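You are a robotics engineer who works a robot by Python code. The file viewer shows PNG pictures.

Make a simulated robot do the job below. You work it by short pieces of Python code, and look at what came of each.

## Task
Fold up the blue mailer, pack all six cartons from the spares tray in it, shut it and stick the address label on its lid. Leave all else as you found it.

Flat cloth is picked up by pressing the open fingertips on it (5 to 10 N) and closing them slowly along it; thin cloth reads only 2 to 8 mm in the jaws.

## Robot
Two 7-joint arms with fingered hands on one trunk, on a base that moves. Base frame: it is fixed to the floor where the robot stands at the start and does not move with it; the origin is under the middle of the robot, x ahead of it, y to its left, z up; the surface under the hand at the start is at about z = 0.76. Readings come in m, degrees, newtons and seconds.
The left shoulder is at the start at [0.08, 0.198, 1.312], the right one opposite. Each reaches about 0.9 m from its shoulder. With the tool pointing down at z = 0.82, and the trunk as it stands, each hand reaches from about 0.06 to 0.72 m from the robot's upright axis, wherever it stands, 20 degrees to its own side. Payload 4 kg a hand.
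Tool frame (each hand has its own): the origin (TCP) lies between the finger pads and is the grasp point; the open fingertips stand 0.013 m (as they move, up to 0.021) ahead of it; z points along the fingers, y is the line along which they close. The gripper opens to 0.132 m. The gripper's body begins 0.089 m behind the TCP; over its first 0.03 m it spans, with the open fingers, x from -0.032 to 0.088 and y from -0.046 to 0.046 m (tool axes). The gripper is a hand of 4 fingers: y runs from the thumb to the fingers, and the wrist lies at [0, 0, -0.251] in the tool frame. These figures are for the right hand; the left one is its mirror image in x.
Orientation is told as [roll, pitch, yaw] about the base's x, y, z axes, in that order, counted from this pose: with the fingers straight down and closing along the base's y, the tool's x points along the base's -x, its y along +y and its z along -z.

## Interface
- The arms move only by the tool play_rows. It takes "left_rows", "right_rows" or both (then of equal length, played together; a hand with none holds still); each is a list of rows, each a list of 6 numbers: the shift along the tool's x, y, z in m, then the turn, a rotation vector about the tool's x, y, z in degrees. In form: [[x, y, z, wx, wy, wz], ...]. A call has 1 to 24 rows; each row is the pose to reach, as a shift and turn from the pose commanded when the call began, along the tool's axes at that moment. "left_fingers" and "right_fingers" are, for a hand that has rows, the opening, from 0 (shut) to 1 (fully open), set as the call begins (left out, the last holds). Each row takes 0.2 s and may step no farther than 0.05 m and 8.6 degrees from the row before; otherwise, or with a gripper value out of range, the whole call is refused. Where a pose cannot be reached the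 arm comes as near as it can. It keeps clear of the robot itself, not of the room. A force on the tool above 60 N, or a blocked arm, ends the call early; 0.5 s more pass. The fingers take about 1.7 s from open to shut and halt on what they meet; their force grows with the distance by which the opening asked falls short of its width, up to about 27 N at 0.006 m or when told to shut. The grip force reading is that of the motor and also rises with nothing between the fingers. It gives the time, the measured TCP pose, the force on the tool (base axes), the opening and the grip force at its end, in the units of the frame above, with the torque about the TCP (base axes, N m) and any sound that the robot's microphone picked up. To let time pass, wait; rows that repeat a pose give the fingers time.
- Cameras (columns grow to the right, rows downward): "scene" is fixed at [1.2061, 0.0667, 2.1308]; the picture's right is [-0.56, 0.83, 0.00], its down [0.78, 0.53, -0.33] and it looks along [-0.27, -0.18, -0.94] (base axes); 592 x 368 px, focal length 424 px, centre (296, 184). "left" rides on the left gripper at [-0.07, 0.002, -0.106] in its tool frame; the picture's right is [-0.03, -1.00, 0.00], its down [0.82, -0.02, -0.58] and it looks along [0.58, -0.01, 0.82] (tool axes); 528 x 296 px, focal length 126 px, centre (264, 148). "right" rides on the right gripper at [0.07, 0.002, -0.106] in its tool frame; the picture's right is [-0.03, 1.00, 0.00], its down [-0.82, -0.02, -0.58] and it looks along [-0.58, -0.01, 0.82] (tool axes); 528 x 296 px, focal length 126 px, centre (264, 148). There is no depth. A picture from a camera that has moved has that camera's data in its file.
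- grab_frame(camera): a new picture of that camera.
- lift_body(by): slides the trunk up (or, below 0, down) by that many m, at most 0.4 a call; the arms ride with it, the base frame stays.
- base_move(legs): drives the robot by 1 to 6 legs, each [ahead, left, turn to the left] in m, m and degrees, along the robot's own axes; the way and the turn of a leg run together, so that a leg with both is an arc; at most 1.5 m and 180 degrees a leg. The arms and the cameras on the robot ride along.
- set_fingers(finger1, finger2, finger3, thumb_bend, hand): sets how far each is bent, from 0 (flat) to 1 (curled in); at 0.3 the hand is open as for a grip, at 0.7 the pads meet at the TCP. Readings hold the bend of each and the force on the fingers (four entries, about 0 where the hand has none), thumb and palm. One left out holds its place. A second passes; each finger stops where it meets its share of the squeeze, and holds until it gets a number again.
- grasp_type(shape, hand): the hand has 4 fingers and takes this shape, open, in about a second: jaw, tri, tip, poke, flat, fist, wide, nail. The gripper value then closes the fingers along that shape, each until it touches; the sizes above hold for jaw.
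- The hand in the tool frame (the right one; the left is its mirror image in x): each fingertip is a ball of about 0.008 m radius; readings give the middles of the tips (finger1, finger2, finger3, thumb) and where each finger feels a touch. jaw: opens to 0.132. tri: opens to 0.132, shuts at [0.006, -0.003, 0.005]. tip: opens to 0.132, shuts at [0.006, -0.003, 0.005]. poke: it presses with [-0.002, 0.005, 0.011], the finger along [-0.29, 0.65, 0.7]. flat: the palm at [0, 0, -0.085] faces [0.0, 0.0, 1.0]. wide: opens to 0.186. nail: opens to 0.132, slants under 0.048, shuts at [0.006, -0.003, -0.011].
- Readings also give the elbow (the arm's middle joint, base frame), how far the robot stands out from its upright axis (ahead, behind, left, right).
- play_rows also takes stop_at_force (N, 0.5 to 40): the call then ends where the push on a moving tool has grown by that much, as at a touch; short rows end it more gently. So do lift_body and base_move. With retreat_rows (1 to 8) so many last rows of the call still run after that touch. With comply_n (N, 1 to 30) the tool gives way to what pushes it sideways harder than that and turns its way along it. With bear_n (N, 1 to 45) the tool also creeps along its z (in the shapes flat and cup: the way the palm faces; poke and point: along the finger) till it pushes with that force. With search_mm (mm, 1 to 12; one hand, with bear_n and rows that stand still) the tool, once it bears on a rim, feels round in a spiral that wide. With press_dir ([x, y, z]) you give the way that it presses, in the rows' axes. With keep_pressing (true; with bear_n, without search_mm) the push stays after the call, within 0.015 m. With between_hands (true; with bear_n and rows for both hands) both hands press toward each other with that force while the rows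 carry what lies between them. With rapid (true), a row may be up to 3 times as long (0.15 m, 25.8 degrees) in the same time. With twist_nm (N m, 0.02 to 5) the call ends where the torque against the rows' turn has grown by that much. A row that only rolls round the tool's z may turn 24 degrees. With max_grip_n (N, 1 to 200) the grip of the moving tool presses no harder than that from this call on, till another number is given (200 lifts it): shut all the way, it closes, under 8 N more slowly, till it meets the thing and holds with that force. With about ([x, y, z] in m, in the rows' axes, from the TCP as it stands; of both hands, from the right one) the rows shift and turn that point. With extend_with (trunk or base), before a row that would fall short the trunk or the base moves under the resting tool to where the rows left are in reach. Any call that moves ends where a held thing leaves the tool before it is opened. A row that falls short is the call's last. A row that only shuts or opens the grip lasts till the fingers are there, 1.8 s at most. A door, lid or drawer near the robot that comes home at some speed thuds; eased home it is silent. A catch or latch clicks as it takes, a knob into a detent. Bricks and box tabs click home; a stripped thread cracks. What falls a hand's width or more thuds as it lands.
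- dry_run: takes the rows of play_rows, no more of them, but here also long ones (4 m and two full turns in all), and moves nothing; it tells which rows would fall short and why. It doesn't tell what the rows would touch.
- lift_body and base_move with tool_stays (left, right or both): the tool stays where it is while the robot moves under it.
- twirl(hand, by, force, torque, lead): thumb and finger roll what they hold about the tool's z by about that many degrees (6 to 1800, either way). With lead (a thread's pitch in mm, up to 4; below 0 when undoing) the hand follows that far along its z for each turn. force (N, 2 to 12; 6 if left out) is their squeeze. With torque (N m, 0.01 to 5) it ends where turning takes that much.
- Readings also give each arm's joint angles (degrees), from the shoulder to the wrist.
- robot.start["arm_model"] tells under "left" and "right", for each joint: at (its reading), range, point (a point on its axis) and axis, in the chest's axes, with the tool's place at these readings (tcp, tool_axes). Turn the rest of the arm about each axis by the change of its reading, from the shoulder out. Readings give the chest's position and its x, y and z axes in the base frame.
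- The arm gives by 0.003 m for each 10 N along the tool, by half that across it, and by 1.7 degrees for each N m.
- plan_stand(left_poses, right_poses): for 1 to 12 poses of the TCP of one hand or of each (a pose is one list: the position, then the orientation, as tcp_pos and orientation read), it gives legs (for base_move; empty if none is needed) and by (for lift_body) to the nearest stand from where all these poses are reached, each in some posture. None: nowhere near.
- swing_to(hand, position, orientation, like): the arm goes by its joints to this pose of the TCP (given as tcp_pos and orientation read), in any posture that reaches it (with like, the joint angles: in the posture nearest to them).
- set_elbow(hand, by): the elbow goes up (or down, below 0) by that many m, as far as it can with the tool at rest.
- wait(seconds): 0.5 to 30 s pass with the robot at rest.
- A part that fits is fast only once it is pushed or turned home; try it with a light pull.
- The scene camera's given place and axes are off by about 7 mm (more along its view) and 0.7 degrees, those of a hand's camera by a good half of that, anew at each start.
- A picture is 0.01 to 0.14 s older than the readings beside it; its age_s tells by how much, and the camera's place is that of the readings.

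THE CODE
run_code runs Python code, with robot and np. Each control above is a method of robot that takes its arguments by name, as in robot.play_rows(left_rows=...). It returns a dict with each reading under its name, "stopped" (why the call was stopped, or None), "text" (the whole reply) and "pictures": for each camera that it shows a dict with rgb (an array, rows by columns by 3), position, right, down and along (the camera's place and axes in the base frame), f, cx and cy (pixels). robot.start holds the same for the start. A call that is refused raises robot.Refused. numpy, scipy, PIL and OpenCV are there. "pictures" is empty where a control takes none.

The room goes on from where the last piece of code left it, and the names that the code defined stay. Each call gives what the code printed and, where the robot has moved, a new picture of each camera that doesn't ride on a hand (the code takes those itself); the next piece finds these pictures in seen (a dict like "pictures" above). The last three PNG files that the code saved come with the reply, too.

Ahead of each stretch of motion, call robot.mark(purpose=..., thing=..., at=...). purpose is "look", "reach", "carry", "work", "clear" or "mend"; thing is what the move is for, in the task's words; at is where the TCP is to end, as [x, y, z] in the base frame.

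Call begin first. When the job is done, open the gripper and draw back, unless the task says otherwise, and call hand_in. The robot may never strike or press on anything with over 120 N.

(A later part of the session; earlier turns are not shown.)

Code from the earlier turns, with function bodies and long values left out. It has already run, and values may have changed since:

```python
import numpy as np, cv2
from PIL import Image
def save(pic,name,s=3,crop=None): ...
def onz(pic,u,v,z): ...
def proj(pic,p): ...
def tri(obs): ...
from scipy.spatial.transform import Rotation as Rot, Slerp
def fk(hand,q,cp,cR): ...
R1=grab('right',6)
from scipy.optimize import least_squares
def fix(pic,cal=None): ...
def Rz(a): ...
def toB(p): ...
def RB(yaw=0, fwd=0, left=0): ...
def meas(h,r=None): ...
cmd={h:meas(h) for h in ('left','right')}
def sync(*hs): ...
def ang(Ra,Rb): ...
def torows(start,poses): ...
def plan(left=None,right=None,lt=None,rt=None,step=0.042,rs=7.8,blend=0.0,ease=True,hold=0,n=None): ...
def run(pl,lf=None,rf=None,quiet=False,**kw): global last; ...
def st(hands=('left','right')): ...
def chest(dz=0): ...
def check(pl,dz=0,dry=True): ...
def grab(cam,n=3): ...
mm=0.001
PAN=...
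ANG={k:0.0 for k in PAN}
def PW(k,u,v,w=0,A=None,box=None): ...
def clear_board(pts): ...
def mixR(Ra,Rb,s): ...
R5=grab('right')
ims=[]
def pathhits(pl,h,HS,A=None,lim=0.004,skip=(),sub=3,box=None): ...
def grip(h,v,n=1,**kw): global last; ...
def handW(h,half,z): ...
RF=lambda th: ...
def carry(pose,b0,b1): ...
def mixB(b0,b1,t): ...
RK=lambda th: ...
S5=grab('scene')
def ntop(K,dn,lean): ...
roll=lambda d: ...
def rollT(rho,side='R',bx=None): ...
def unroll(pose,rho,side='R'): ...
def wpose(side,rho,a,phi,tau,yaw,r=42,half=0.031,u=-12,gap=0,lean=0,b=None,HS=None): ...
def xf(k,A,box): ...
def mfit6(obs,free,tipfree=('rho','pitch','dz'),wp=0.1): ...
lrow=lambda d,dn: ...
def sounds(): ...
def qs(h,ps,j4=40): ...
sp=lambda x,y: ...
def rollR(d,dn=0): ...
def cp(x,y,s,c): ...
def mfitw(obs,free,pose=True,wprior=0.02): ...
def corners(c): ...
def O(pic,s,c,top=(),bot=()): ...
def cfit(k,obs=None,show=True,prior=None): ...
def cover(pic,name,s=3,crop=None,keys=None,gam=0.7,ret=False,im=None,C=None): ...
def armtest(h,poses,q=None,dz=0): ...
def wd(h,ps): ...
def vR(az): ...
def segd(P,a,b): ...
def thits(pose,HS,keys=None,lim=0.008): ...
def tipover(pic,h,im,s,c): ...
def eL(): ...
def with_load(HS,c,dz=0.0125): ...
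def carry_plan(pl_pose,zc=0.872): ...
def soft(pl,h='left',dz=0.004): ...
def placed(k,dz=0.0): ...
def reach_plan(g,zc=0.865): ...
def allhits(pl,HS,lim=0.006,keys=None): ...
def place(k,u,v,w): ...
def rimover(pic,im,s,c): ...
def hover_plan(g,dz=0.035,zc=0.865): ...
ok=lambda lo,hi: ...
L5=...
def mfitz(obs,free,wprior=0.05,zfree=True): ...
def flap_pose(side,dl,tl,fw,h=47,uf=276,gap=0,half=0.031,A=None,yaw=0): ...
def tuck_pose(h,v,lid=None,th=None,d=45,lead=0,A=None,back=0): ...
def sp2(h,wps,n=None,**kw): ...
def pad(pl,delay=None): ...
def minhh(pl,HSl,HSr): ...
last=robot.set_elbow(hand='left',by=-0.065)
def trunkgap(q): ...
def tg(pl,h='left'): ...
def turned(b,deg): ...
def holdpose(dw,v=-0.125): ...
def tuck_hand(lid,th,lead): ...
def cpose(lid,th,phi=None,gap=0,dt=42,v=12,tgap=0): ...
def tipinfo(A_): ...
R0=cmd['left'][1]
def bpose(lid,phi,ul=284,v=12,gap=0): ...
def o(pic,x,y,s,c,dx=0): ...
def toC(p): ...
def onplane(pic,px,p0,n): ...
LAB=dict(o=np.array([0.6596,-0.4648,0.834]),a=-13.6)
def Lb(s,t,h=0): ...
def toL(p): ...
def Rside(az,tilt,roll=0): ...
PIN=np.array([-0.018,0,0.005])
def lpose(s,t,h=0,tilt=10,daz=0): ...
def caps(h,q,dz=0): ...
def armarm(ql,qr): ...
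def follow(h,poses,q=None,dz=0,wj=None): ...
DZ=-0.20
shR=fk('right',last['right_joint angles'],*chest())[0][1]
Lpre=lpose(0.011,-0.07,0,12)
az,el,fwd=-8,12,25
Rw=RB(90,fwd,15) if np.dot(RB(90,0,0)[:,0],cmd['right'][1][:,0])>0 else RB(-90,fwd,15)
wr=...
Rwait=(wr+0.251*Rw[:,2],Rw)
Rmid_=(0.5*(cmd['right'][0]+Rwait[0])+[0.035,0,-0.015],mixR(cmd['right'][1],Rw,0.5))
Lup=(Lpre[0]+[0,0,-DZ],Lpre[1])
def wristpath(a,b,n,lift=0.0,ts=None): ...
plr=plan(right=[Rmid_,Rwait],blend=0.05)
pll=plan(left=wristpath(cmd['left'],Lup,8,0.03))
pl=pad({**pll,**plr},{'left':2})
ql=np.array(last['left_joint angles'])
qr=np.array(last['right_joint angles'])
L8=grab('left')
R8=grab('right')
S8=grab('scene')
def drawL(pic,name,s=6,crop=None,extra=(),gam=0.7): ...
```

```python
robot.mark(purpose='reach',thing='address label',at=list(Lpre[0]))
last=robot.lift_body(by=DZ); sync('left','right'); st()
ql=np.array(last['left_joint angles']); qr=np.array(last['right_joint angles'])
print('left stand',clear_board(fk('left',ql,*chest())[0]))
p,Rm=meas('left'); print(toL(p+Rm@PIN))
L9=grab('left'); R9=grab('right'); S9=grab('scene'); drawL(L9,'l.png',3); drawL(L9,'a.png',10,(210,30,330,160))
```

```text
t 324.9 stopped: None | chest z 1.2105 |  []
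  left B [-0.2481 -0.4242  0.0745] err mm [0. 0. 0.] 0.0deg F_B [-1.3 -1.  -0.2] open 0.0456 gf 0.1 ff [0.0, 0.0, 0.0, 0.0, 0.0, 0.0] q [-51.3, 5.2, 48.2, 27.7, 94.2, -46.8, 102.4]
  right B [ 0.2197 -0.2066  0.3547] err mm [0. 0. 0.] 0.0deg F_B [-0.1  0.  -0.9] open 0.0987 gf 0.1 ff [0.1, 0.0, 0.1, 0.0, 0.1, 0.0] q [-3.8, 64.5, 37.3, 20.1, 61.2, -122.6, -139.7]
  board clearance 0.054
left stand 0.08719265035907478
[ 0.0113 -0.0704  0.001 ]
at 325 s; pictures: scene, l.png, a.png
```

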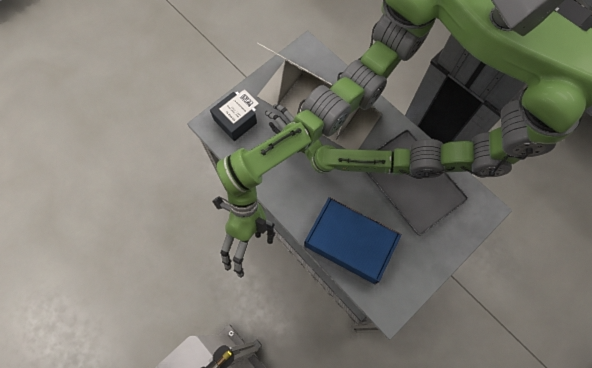

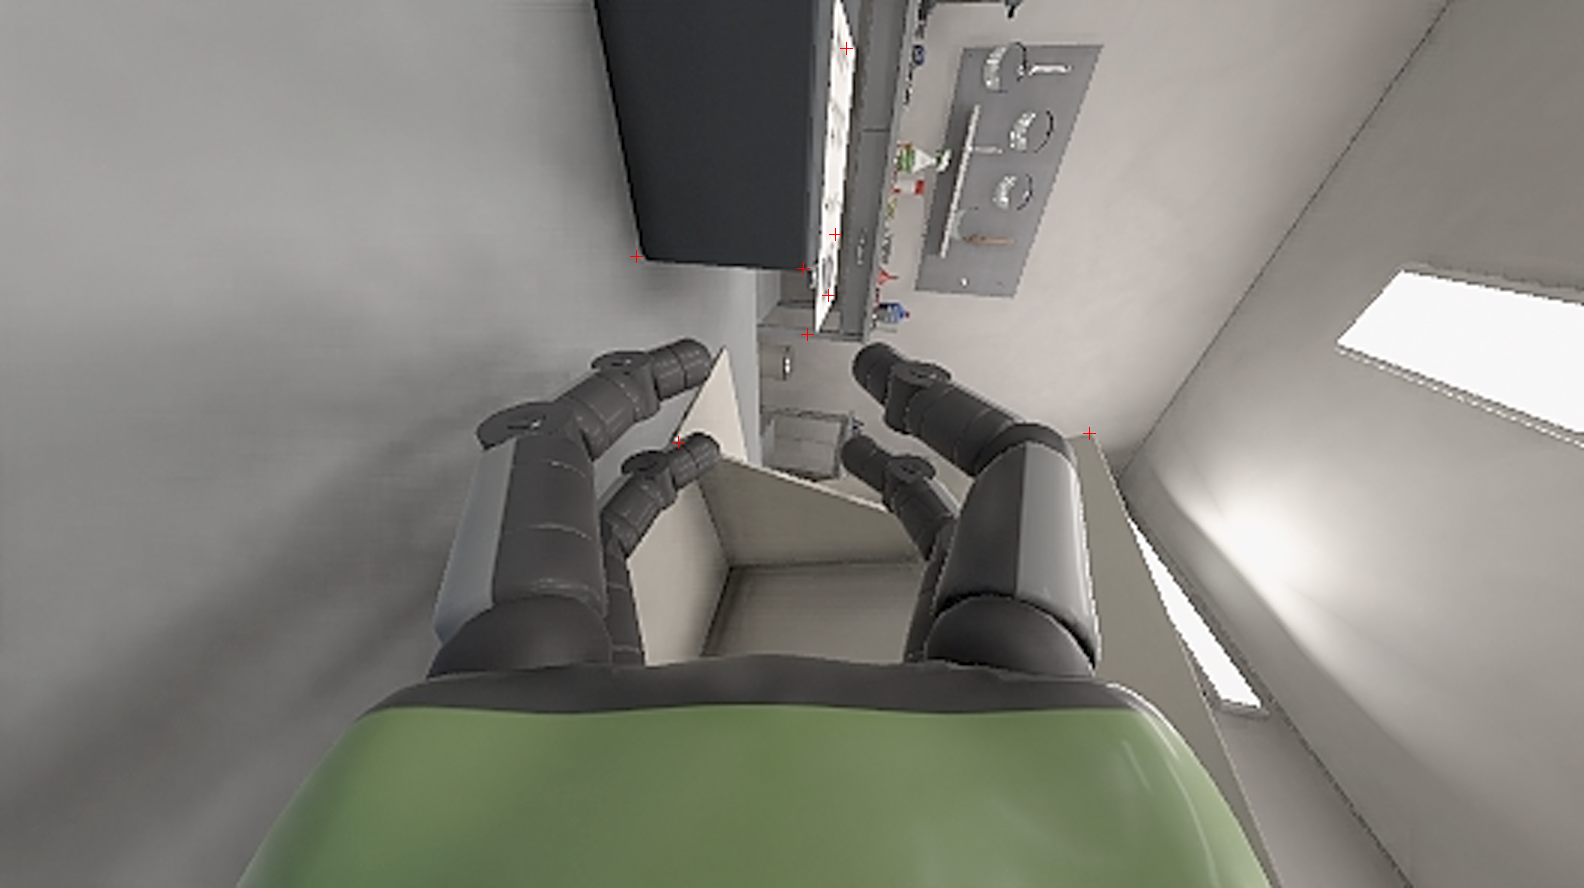

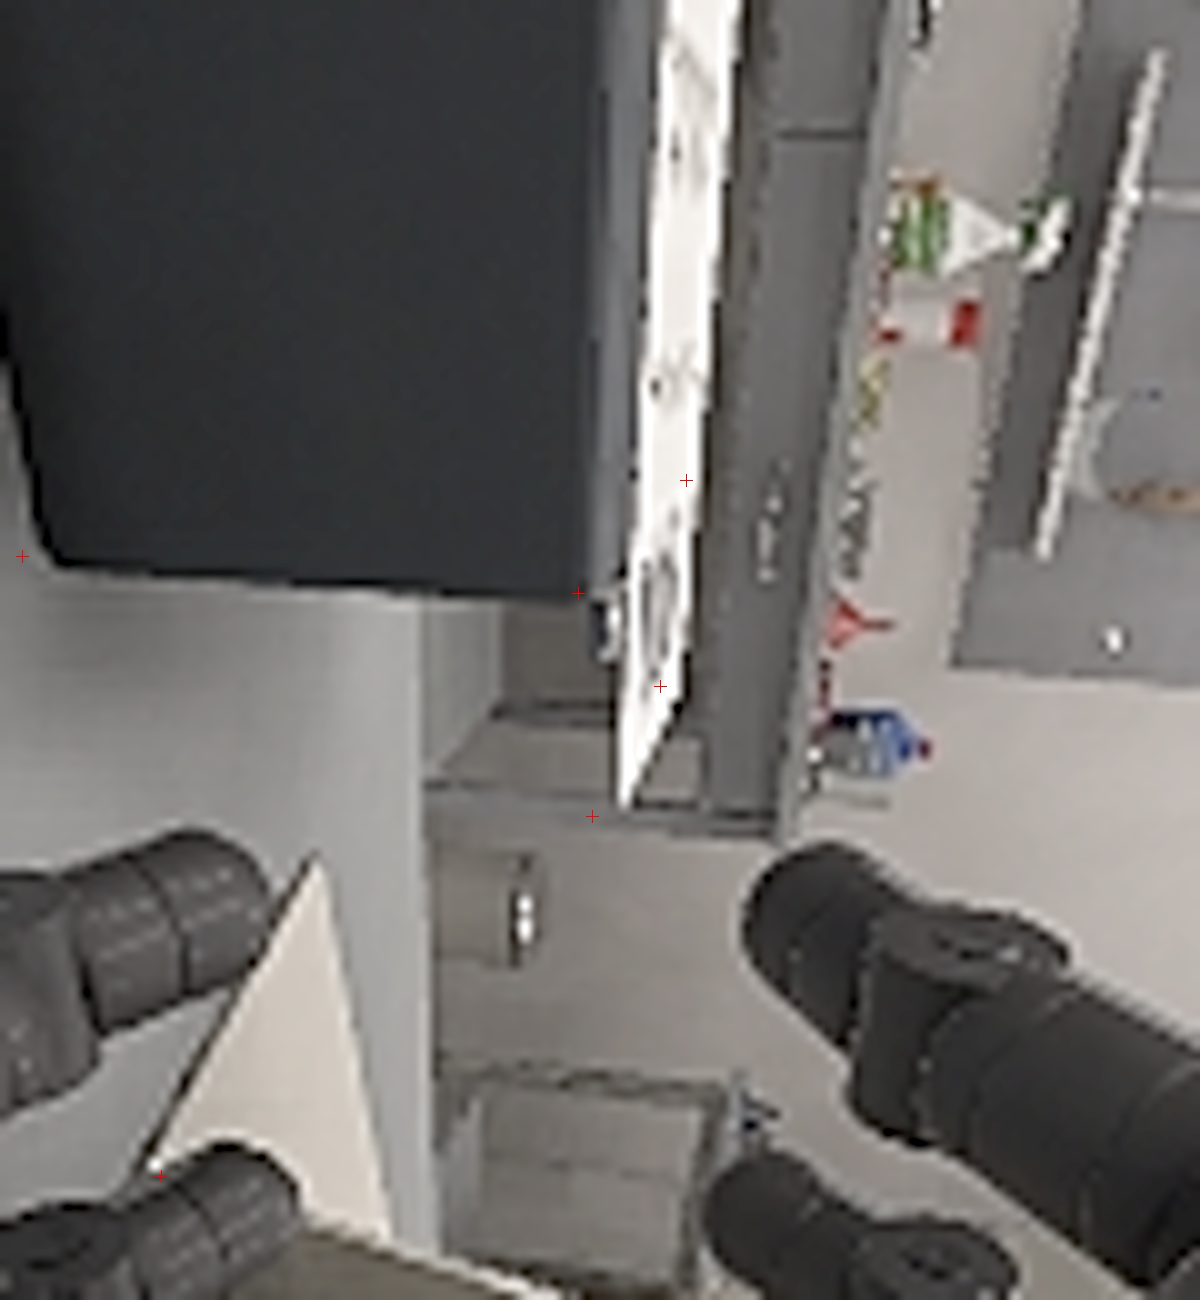

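```python
c8=(85,0); c9=(210,30)
for k,ob in dict(freeL=[o(L8,588,812,8,c8),o(L9,624,812,10,c9)],freeR=[o(L8,826,738,8,c8),o(L9,686,697,10,c9)],blkNL=[o(L8,388,648,8,c8),o(L9,597,600,10,c9)],blkNLb=[o(L8,88,628,8,c8),o(L9,48,566,10,c9)],bar=[o(L8,468,695,8,c8),o(L9,603,660,10,c9)],base=[o(L8,618,858,8,c8),o(L9,317,855,10,c9)]).items():
    p_,e=tri(ob); print(k,(toL(p_)*1000).round(1),e,p_.round(4))
print((toL(onz(L8,*cp(232,30,8,c8),0.838))*1000).round(1),(toL(onz(L8,*cp(652,155,8,c8),0.838))*1000).round(1))
p,Rm=meas('left')
for t in last['left_fingertips']: print(((proj(L9,p+Rm@np.array(t))-c9)*10).round(0))
```

```text
freeL [-0.3  1.2  4.5] [array([-0.1, -0.5]), array([-0.1,  0.6])] [ 0.659  -0.4659  0.8385]
freeR [-0.8 75.   5.5] [array([0. , 0.1]), array([ 0. , -0.2])] [ 0.6412 -0.5375  0.8395]
blkNL [ 33.4 -20.2   2.5] [array([-0.1, -0.2]), array([-0. ,  0.3])] [ 0.6968 -0.453   0.8365]
blkNLb [ 32.8 -18.6 -70.9] [array([-0.1, -0.1]), array([0. , 0.2])] [ 0.6959 -0.4544  0.7631]
bar [ 24.1 -10.    2. ] [array([-0.1, -0.3]), array([-0. ,  0.3])] [ 0.6854 -0.4608  0.836 ]
base [-37.1  64.4 -70.2] [array([0., 0.]), array([ 0., -0.])] [ 0.6084 -0.5187  0.7638]
[113.6   0.9   4. ] [114.1  77.7   4. ]
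[174. 933.]
[ 210. 1222.]
[ 757. 1231.]
[800. 940.]
at 325 s; pictures: none, as the robot has not moved
```

```python
LAB['o']=np.array([0.6591,-0.4657,0.8366])
Lg=lpose(0.0095,0.018,0,12)
pl=plan(left=[Lg],step=0.022,hold=1)
check(pl)
robot.mark(purpose='reach',thing='address label',at=list(Lg[0]))
run(pl,lf=0.028/0.186,max_grip_n=16)
p,Rm=meas('left'); print(toL(p+Rm@PIN),last['left_fingertips'])
ql=np.array(last['left_joint angles']); qr=np.array(last['right_joint angles'])
print('stand',clear_board(fk('left',ql,*chest())[0]),clear_board(fk('right',qr,*chest())[0]))
L10=grab('left'); S10=grab('scene'); drawL(L10,'a.png',8,(180,20,350,180),gam=0.8); drawL(S10,'s.png',10,(195,70,315,170),gam=0.8)
```

```text
left 7 rows; ik err [0.004 0.001 0.051] q end [-57.  35.  21.  19. 102. -39.  90.]
every row is in reach
left fingertips at the last pose, as now bent (base frame): [[0.665, -0.481, 0.806], [0.63, -0.472, 0.806], [0.628, -0.484, 0.867], [0.664, -0.493, 0.867]]
t 326.6 stopped: None | chest z 1.2105 |  []
  left B [-0.2778 -0.5087  0.0757] err mm [ 0.1 -0.3 -0.4] 0.1deg F_B [ 0.   0.6 -0.7] open 0.0276 gf 0.0 ff [0.0, 0.0, 0.1, 0.0, 0.1, 0.0] q [-57.7, 33.5, 22.3, 19.1, 101.2, -39.0, 90.6]
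[ 0.0097  0.0182 -0.0004] [[-0.0179, 0.0221, 0.0052], [0.0182, 0.022, 0.005], [0.0182, -0.023, 0.0045], [-0.0196, -0.0222, 0.0048]]
stand 0.049519669280492444 0.053529248874701785
at 327 s; pictures: scene, a.png, s.png
```

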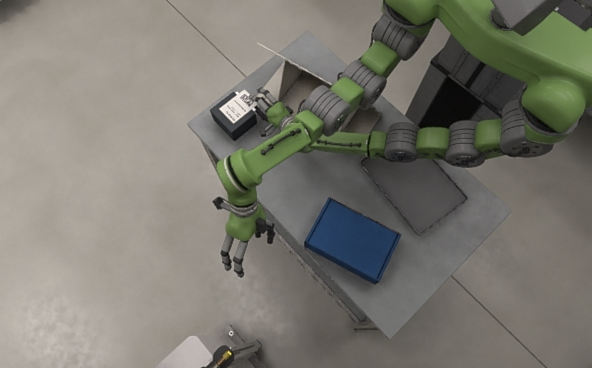

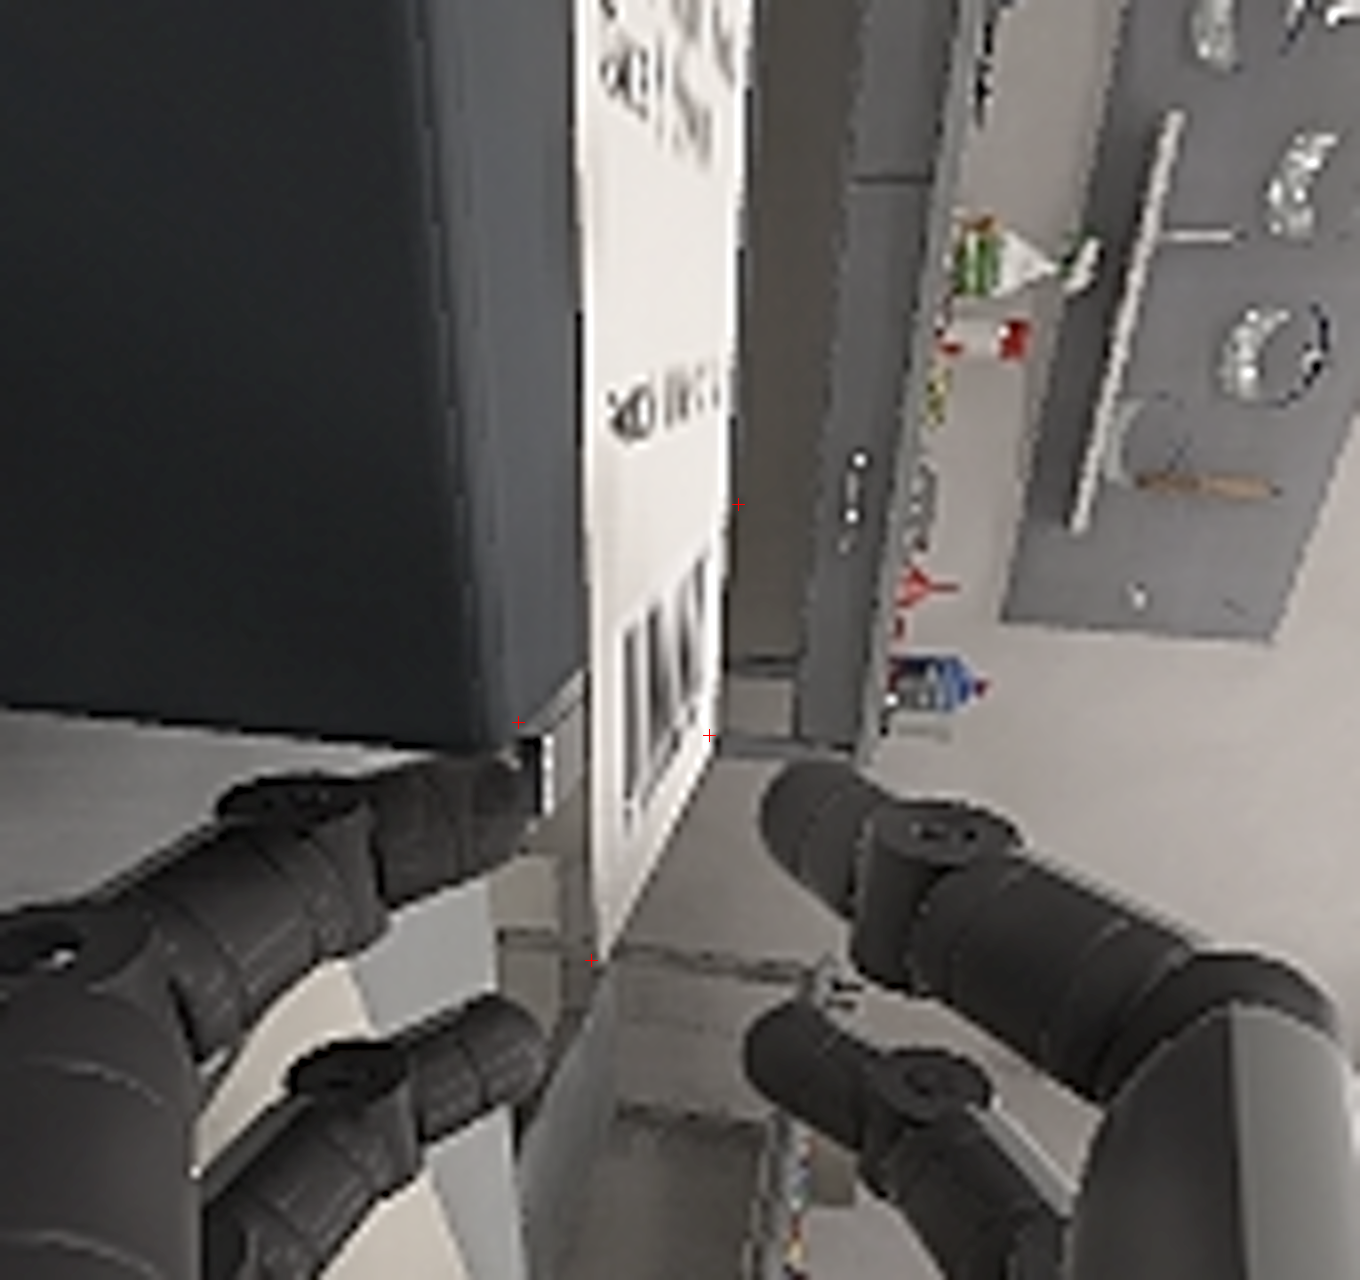

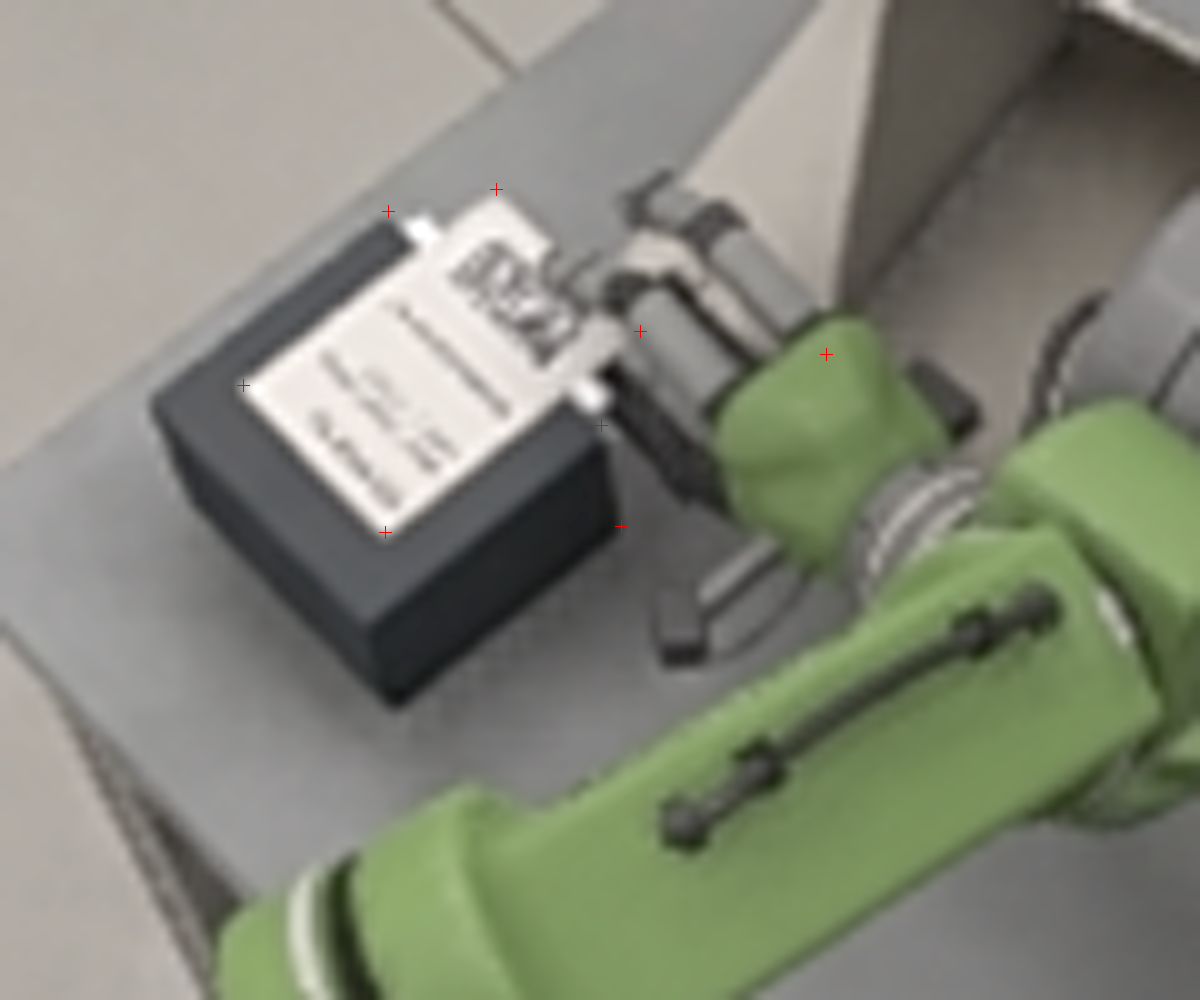

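```python
robot.mark(purpose='reach',thing='address label',at=list(cmd['left'][0]))
grip('left',0,3,max_grip_n=16)
print(last['left_fingertips'],last['left_touch'],last['left_ft_torque'],sounds())
L11=grab('left'); S11=grab('scene'); drawL(L11,'a.png',6,(160,0,370,180),gam=0.8); drawL(S11,'s.png',10,(195,70,315,170),gam=0.8)
```

```text
t 328.5 stopped: None | chest z 1.2103 |  []
  left B [-0.2777 -0.509   0.0758] err mm [ 0.2 -0.5 -0.3] 0.1deg F_B [-0.6  0.  -1.1] open 0.0001 gf 16.4 ff [13.3, 0.0, 0.1, 0.0, 13.7, 0.0] q [-57.7, 33.5, 22.3, 19.1, 101.1, -39.0, 90.6]
[[-0.0177, 0.0063, 0.0049], [0.0183, 0.0047, 0.0041], [0.0186, -0.0054, 0.0042], [-0.0189, -0.0056, 0.0037]] [[-0.0184, 0.0003, 0.0045], None, None, [-0.0194, -0.0004, 0.0055]] [0.0, 0.0, 0.01] []
at 329 s; pictures: scene, a.png, s.png
```

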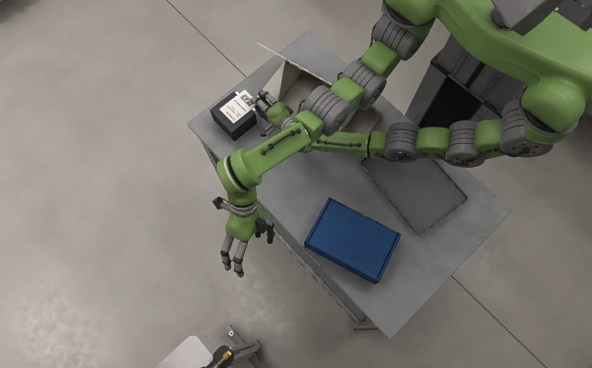

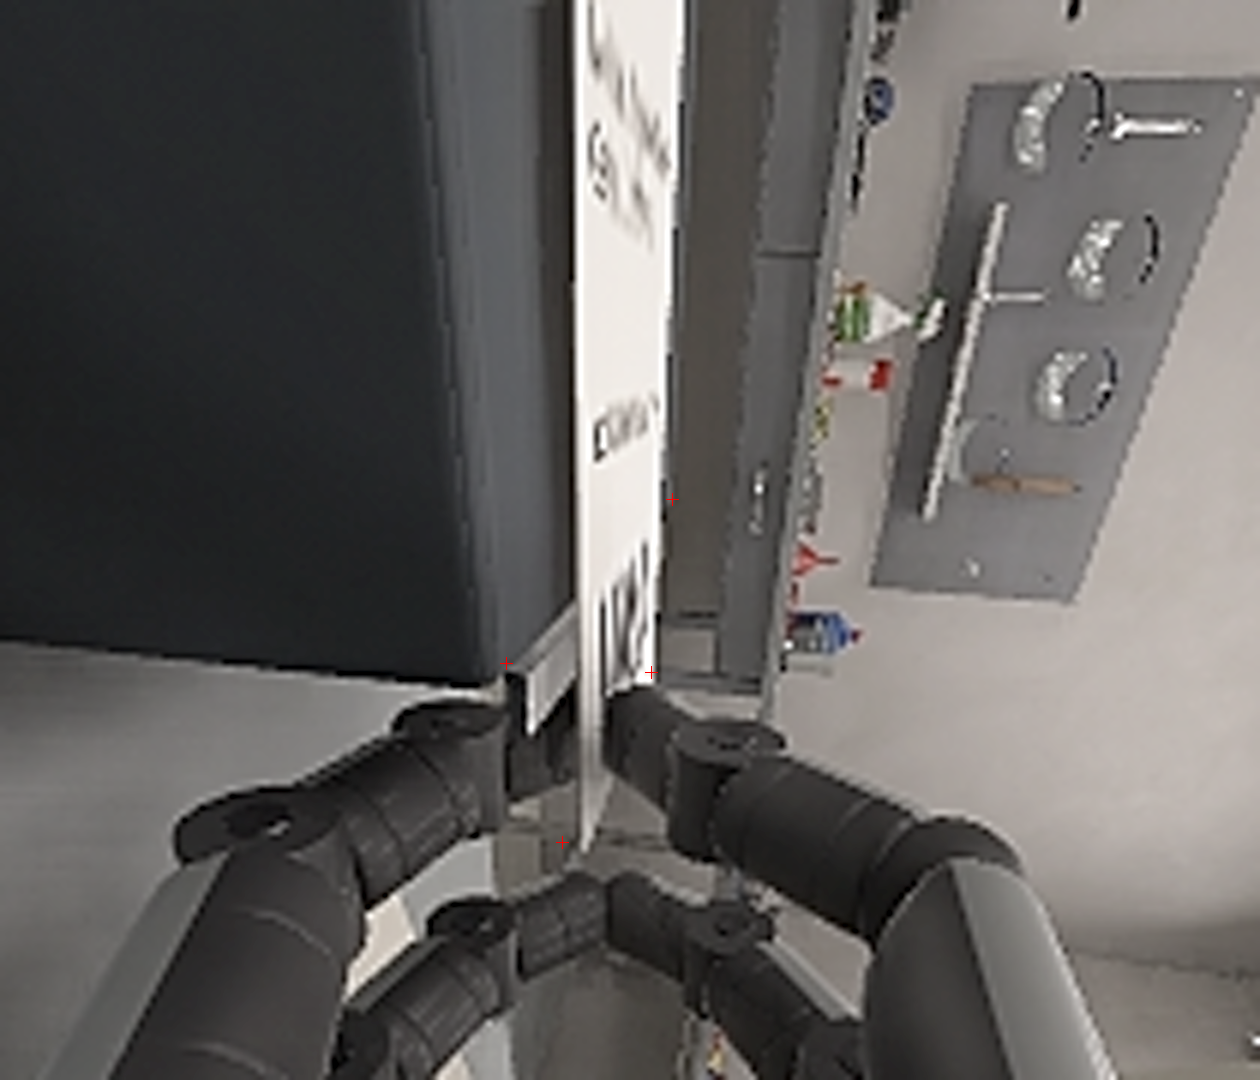

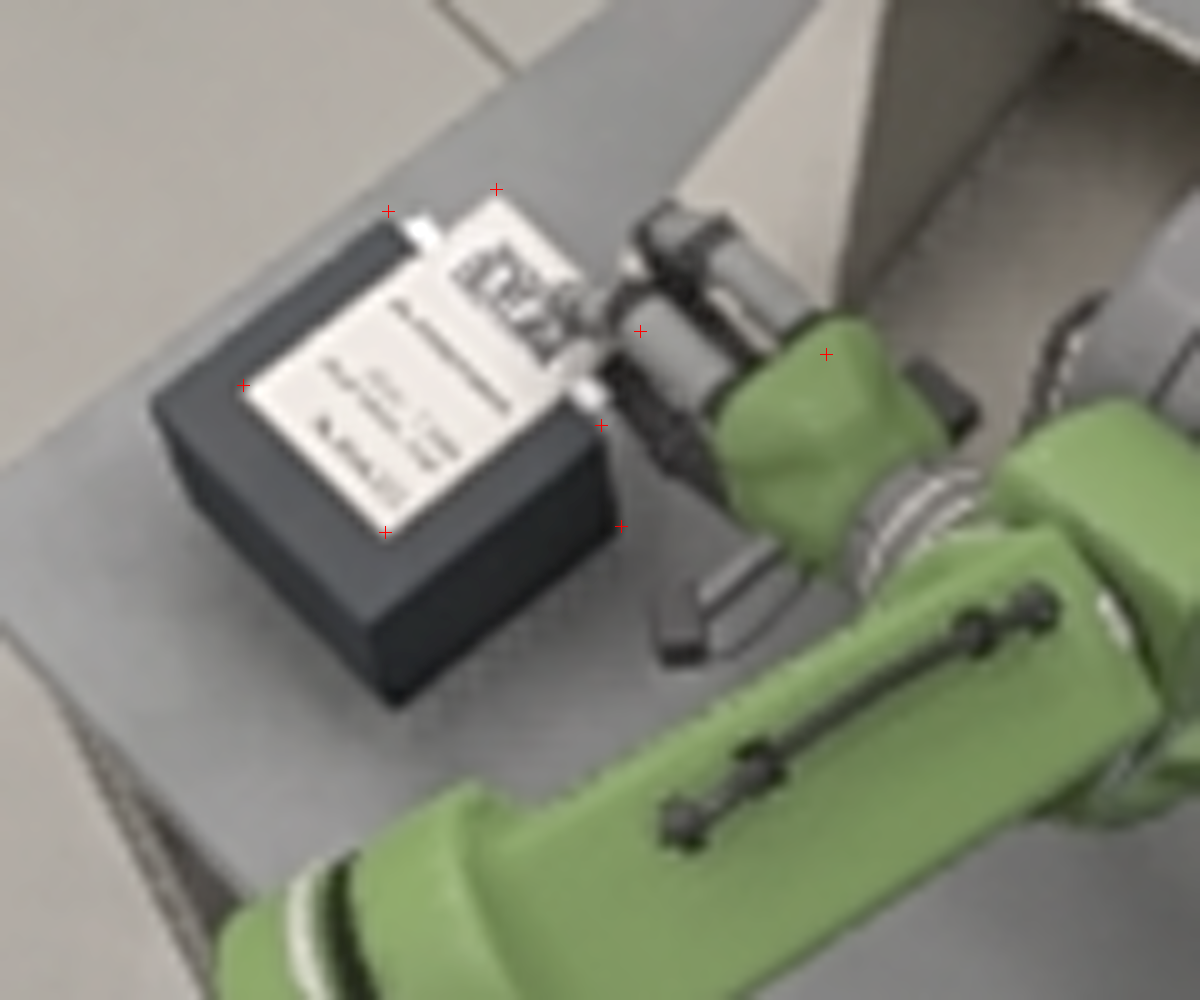

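```python
p,Rm=cmd['left']
pl={'left':[(p+[0,0,z],Rm) for z in (0.004,0.010,0.018,0.028)]}
robot.mark(purpose='carry',thing='address label',at=list(pl['left'][-1][0]))
run(pl,stop_at_force=6)
print(last['left_fingertips'],last['left_touch'],last['left_ft_torque'],sounds())
L12=grab('left'); S12=grab('scene'); drawL(L12,'a.png',6,(160,0,370,180),gam=0.8); drawL(S12,'s.png',10,(195,70,315,170),gam=0.8)
```

```text
t 330.1 stopped: None | chest z 1.2103 |  []
  left B [-0.278  -0.5088  0.1027] err mm [-0.1 -0.4 -1.4] 0.1deg F_B [-0.8 -0.7 -0.5] open 0.0001 gf 16.0 ff [13.4, 0.1, 0.0, 0.1, 13.3, 0.0] q [-57.7, 28.9, 32.0, 17.8, 95.4, -39.1, 97.5]
[[-0.0177, 0.0063, 0.0049], [0.0183, 0.0047, 0.0041], [0.0186, -0.0054, 0.0042], [-0.0189, -0.0056, 0.0037]] [[-0.018, 0.0005, 0.0044], None, None, [-0.0189, -0.0011, 0.0049]] [0.01, 0.03, 0.01] []
at 330 s; pictures: scene, a.png, s.png
```

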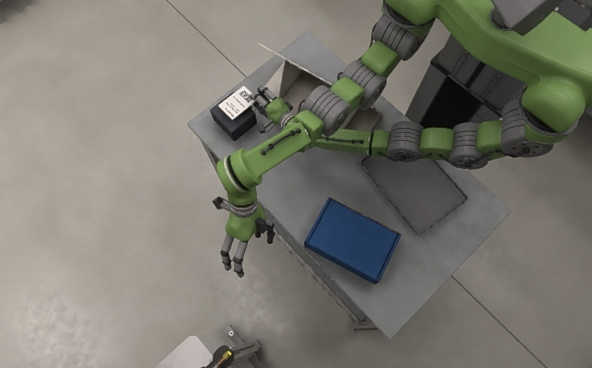

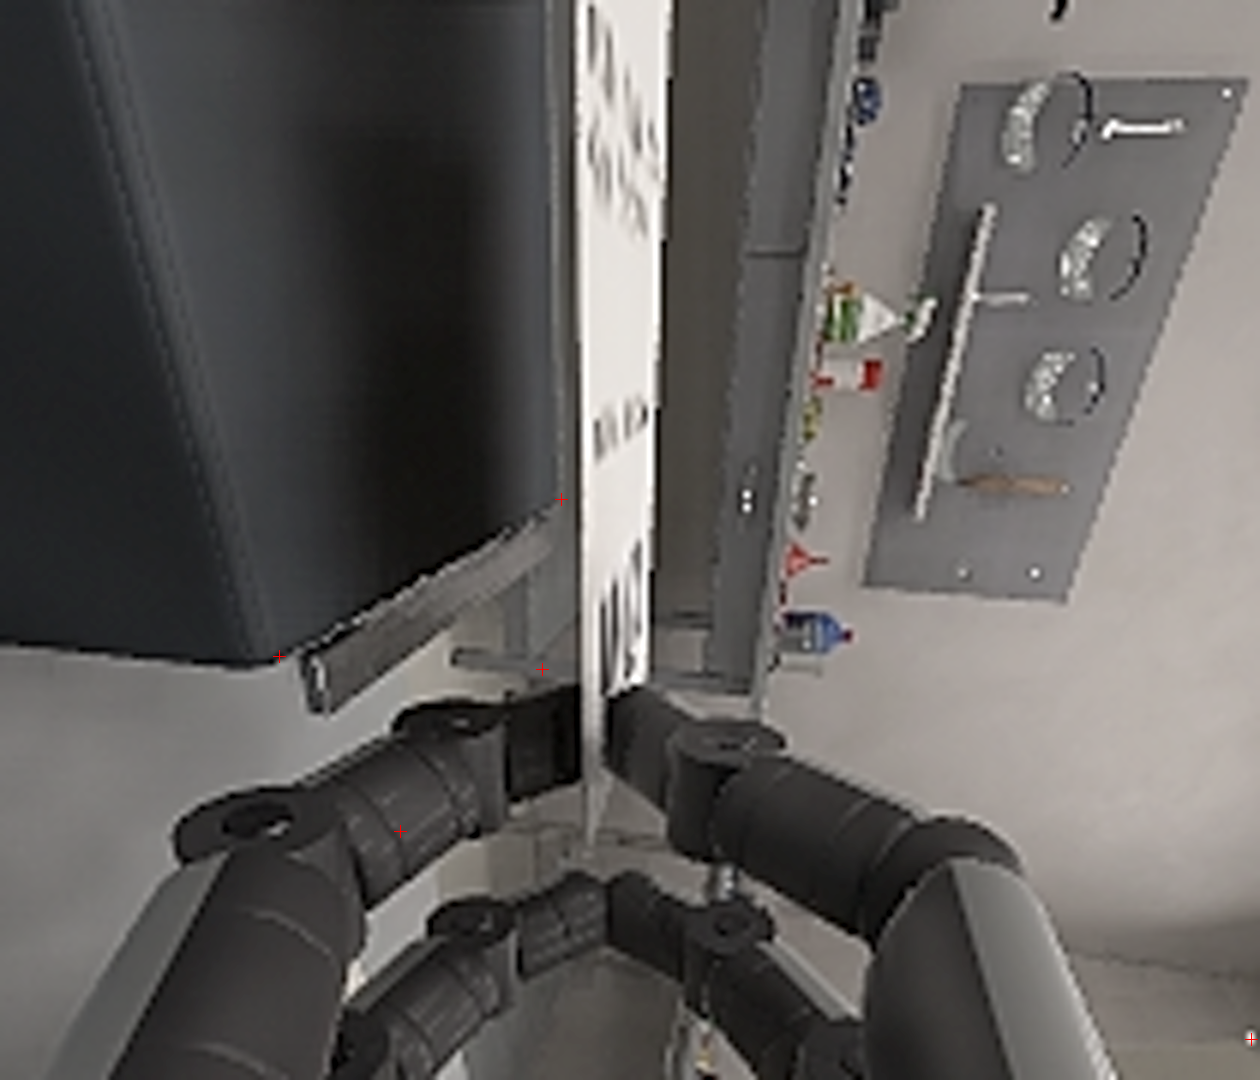

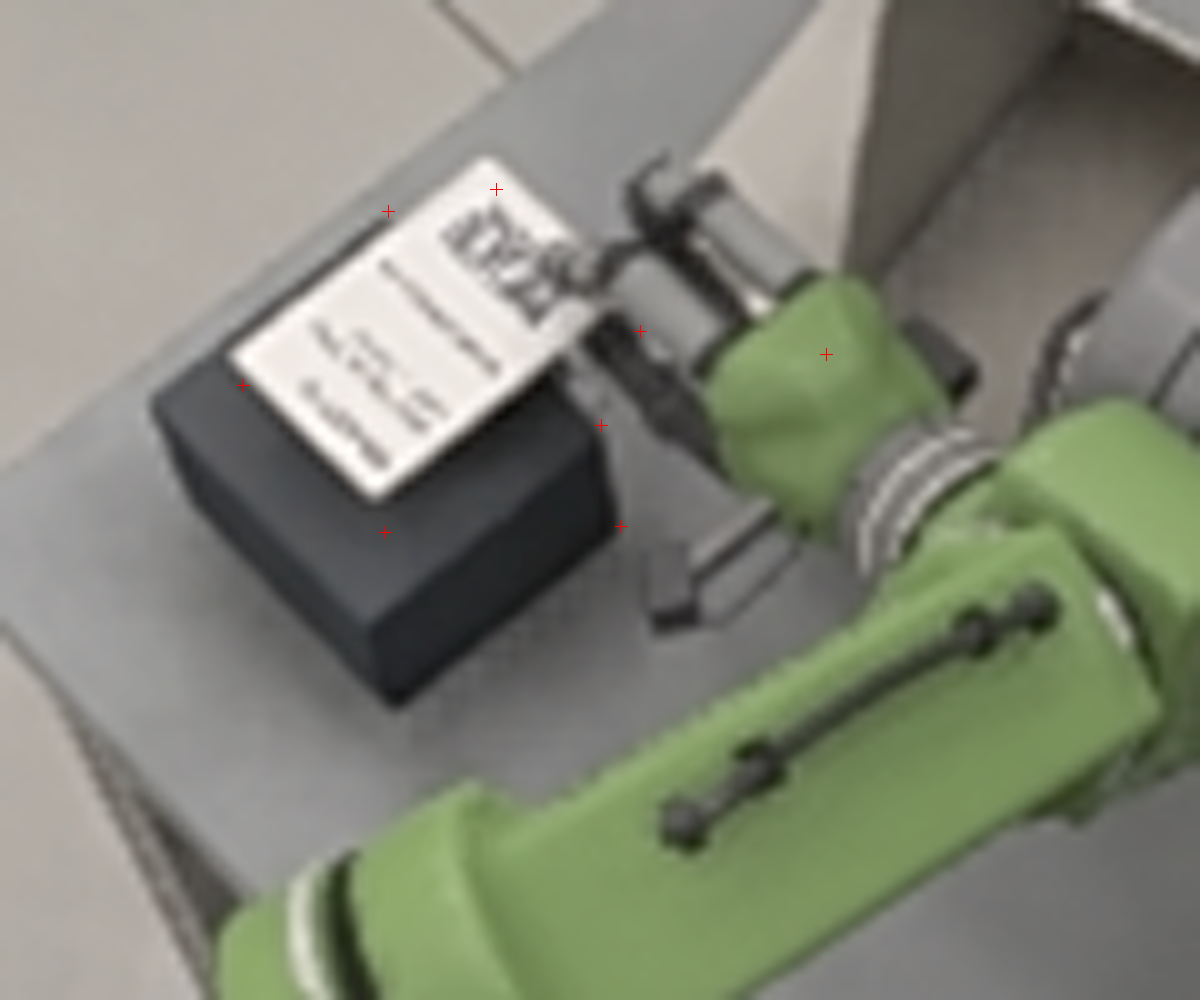

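```python
def boardview(pic,res=0.0002):
    top=np.array([0.5696,0,1.02]); bot=np.array([0.415,0,0.756]); e=(top-bot)/np.linalg.norm(top-bot)
    ys=np.arange(-0.33,-0.50,-res); ss=np.arange(0.125,0.0,-res); Y,S_=np.meshgrid(ys,ss)
    P=bot+S_[...,None]*e; P[...,1]=Y
    uv=proj(pic,P).astype(np.float32); return cv2.remap(np.ascontiguousarray(pic['rgb']),uv[...,0]-0.5,uv[...,1]-0.5,cv2.INTER_CUBIC)
ims=[boardview(fix(dict(p_,cam='right'))) for p_ in (R0,R1)]
Image.fromarray(np.hstack(ims)).save('a.png')
for im in ims:
    g=im.astype(float)[...,0]
    dark=(g<90)&(im[...,2].astype(int)-im[...,0]>12)
    n,lab_,stt,cen=cv2.connectedComponentsWithStats(dark.astype(np.uint8)); i=1+np.argmax(stt[1:,4]); x,y,w,h=stt[i,:4]
    row=g[y+h//2-30:y+h//2+30].mean(0); col=g[:,x+int(w*0.58)-30:x+int(w*0.58)+30].mean(1)
    def edges(a): th=(np.percentile(a,5)+np.percentile(a,95))/2; return np.where(np.diff((a>th).astype(int))!=0)[0]
    ex,ey=edges(row),edges(col); print(ex,ey)
print(PAN['AL'],PAN['base'])
save(L12,'b.png',3)
```

```text
Traceback (most recent call last):
  File "code232", line 6, in <module>
    ims=[boardview(fix(dict(p_,cam='right'))) for p_ in (R0,R1)]
                       ~~~~^^^^^^^^^^^^^^^^
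ValueError: dictionary update sequence element #0 has length 3; 2 is required
at 330 s; pictures: none, as the robot has not moved
```

```python
P0=robot.start['pictures']['right']
ims=[boardview(fix(dict(p_,cam='right'))) for p_ in (P0,R1)]
Image.fromarray(np.hstack(ims)).save('a.png')
for im in ims:
    g=im.astype(float)[...,0]
    dark=(g<90)&(im[...,2].astype(int)-im[...,0]>12)
    n,lab_,stt,cen=cv2.connectedComponentsWithStats(dark.astype(np.uint8)); i=1+np.argmax(stt[1:,4]); x,y,w,h=stt[i,:4]
    row=g[y+h//2-30:y+h//2+30].mean(0); col=g[:,x+int(w*0.58)-30:x+int(w*0.58)+30].mean(1)
    def edges(a): th=(np.percentile(a,5)+np.percentile(a,95))/2; return np.where(np.diff((a>th).astype(int))!=0)[0]
    ex,ey=edges(row),edges(col); print(ex,ey)
print(PAN['AL'],PAN['base'])
save(L12,'b.png',3)
```

```text
[129 363 516 663] [203 254 486 547]
[126 360 515 661] [196 254 489 549]
('base', ((0, 126), (1, 0)), [(-82, 126), (82, 126), (82, 202), (-82, 202)]) (None, None, [(-81.5, -126), (81.5, -126), (81.5, 126), (-81.5, 126)])
at 330 s; pictures: a.png, b.png
```

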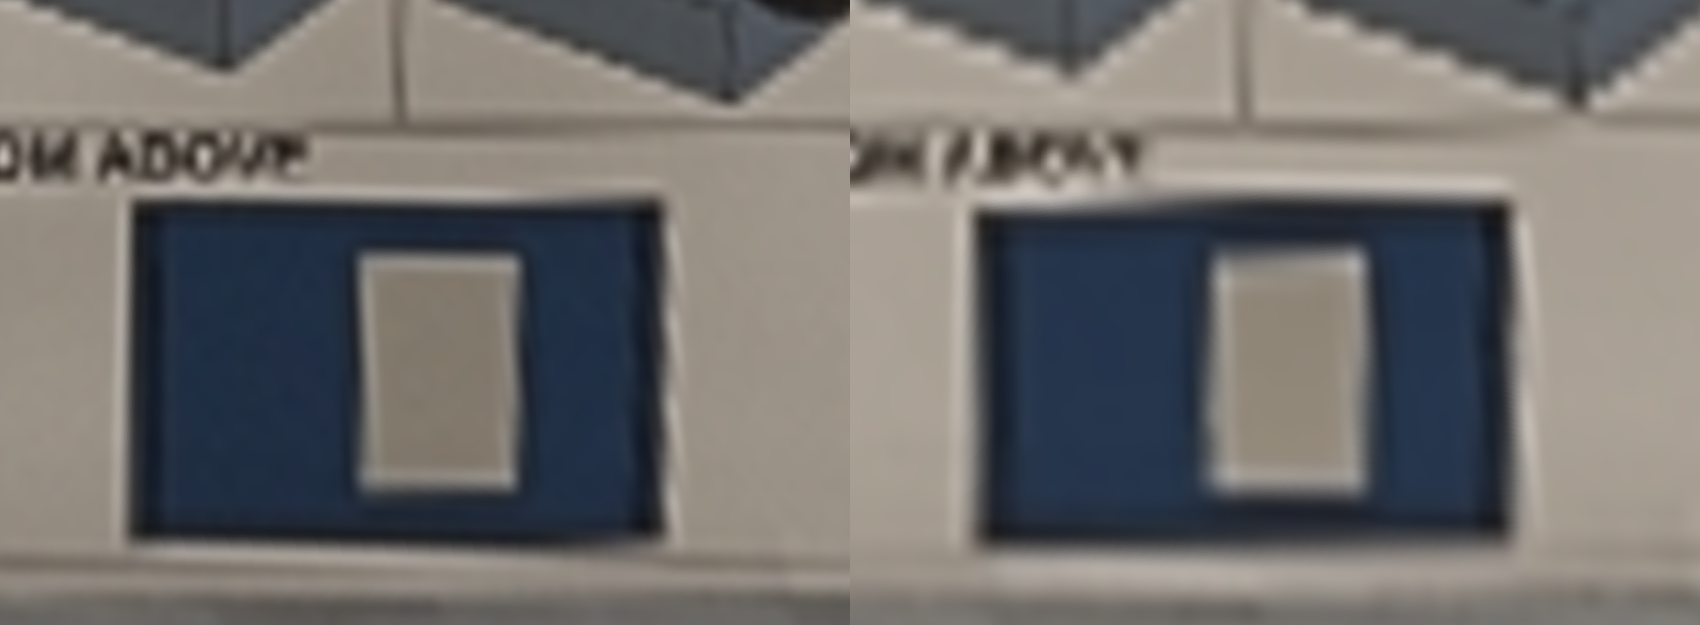

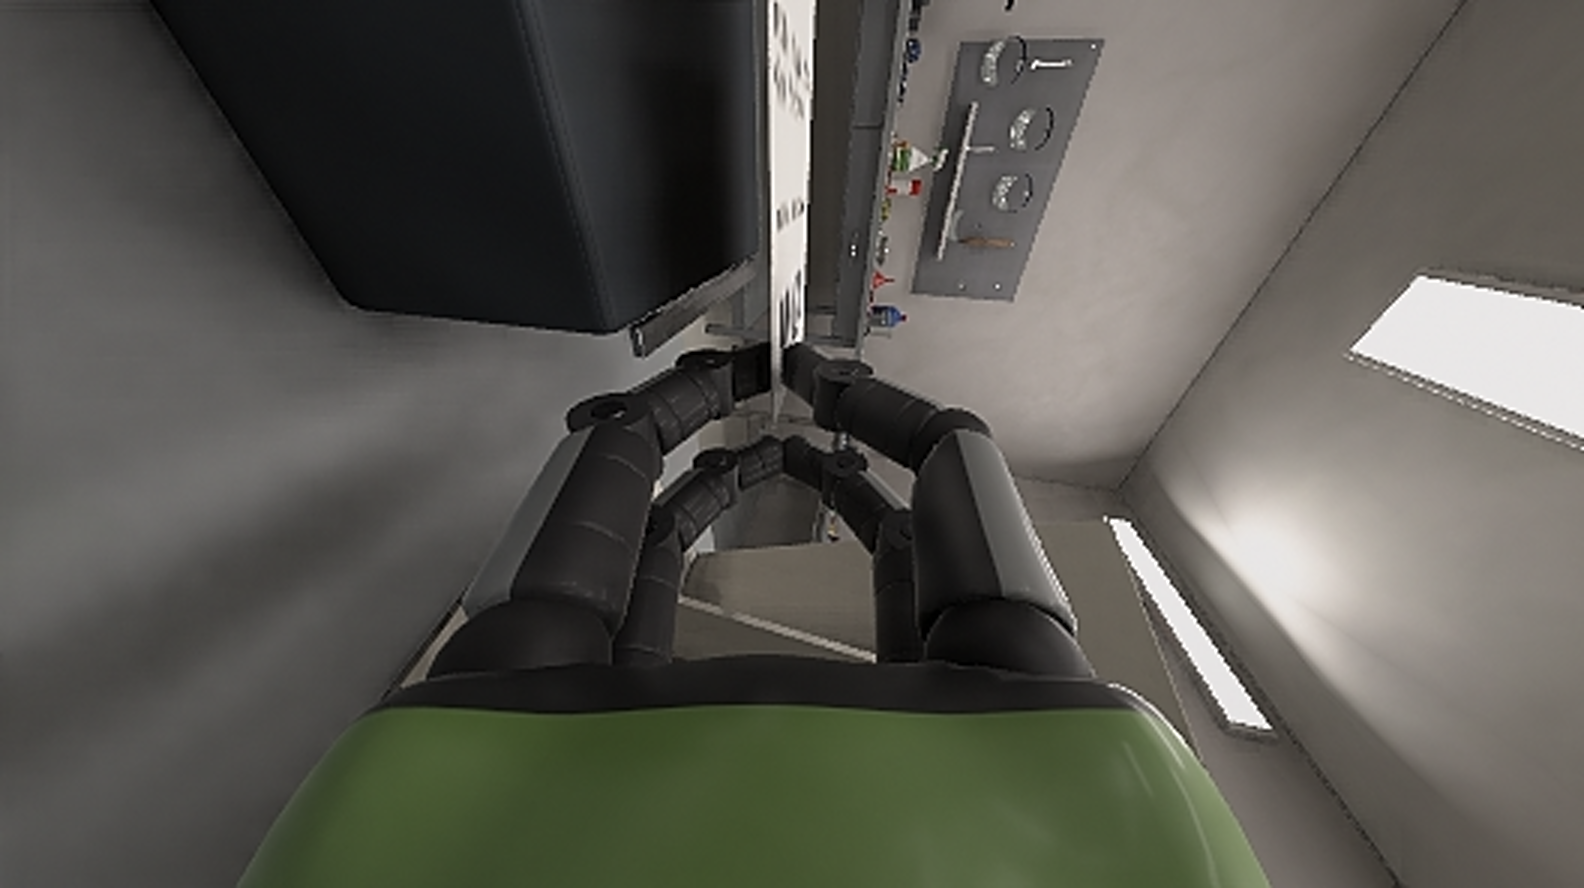

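```python
LW,LL=0.076,0.114
# label frame: x along its length (s), y to the left (-t), z up; origin at the pinch
Rg=Rside(LAB['a'],12).T@Rz(LAB['a'])      # label axes in the tool frame, as it lay on the dispenser
INH=dict(s=0.0105,t=0.018,r=np.zeros(3),d=np.zeros(3))
def labT(s,t,h=0,I=None):
    I=I or INH; return PIN+I['d']+Rg@Rot.from_rotvec(np.radians(I['r'])).as_matrix()@np.array([s-I['s'],-(t-I['t']),h])
def labW(s,t,pose,h=0,I=None): return pose[0]+pose[1]@labT(s,t,h,I)
ps12=meas('left'); cA=(160,0); cS2=(195,70)
def linedist(pic,px,A_,B_):
    a,b=proj(pic,A_),proj(pic,B_); d=(b-a)/np.linalg.norm(b-a); e=px-a; return e[0]*d[1]-e[1]*d[0]
offL=np.array([1.9,-1.7])
def res(x):
    I=dict(INH); I['r']=x[:3]; I['d']=np.array([0,x[3]*mm,0]); r=[]
    for px in ((575,10),(581,400),(583,780)): r.append(linedist(L12,cp(*px,6,cA)-offL,labW(0,0,ps12,0,I),labW(0.1,0,ps12,0,I)))
    for px in ((671,10),(658,350),(647,660)): r.append(linedist(L12,cp(*px,6,cA)-offL,labW(0,LW,ps12,0,I),labW(0.1,LW,ps12,0,I)))
    for (s,t),p0,p1 in (((0,LW),(500,195),(487,153)),((LL,LW),(242,392),(228,355)),((LL,0),(388,543),(375,503))):
        r+=list((proj(S12,labW(s,t,ps12,0,I))-proj(S10,Lb(s,t))-(np.array(p1)-p0)/10)*2)
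    return np.r_[r,x[3]*0.5]
s_=least_squares(res,np.zeros(4)); print(s_.x,s_.fun.round(1)); INH['r']=s_.x[:3]
ANG['lid']=93.7; ANG['tuck']=88
print([ (toB(PW('lid',u,0,-2.5))*1000).round(1) for u in (160,238,318)])
```

```text
[ 4.0368 -0.0654  0.0979 -0.4682] [-0.1 -0.2  0.4  0.2  0.3  0.2  1.3  0.8  0.8  0.2  0.4 -0.5 -0.2]
[array([81.6, -0. , 78.9]), array([ 3.7, -0. , 76.1]), array([-76.3,  -0. ,  73.3])]
at 330 s; pictures: none, as the robot has not moved
```

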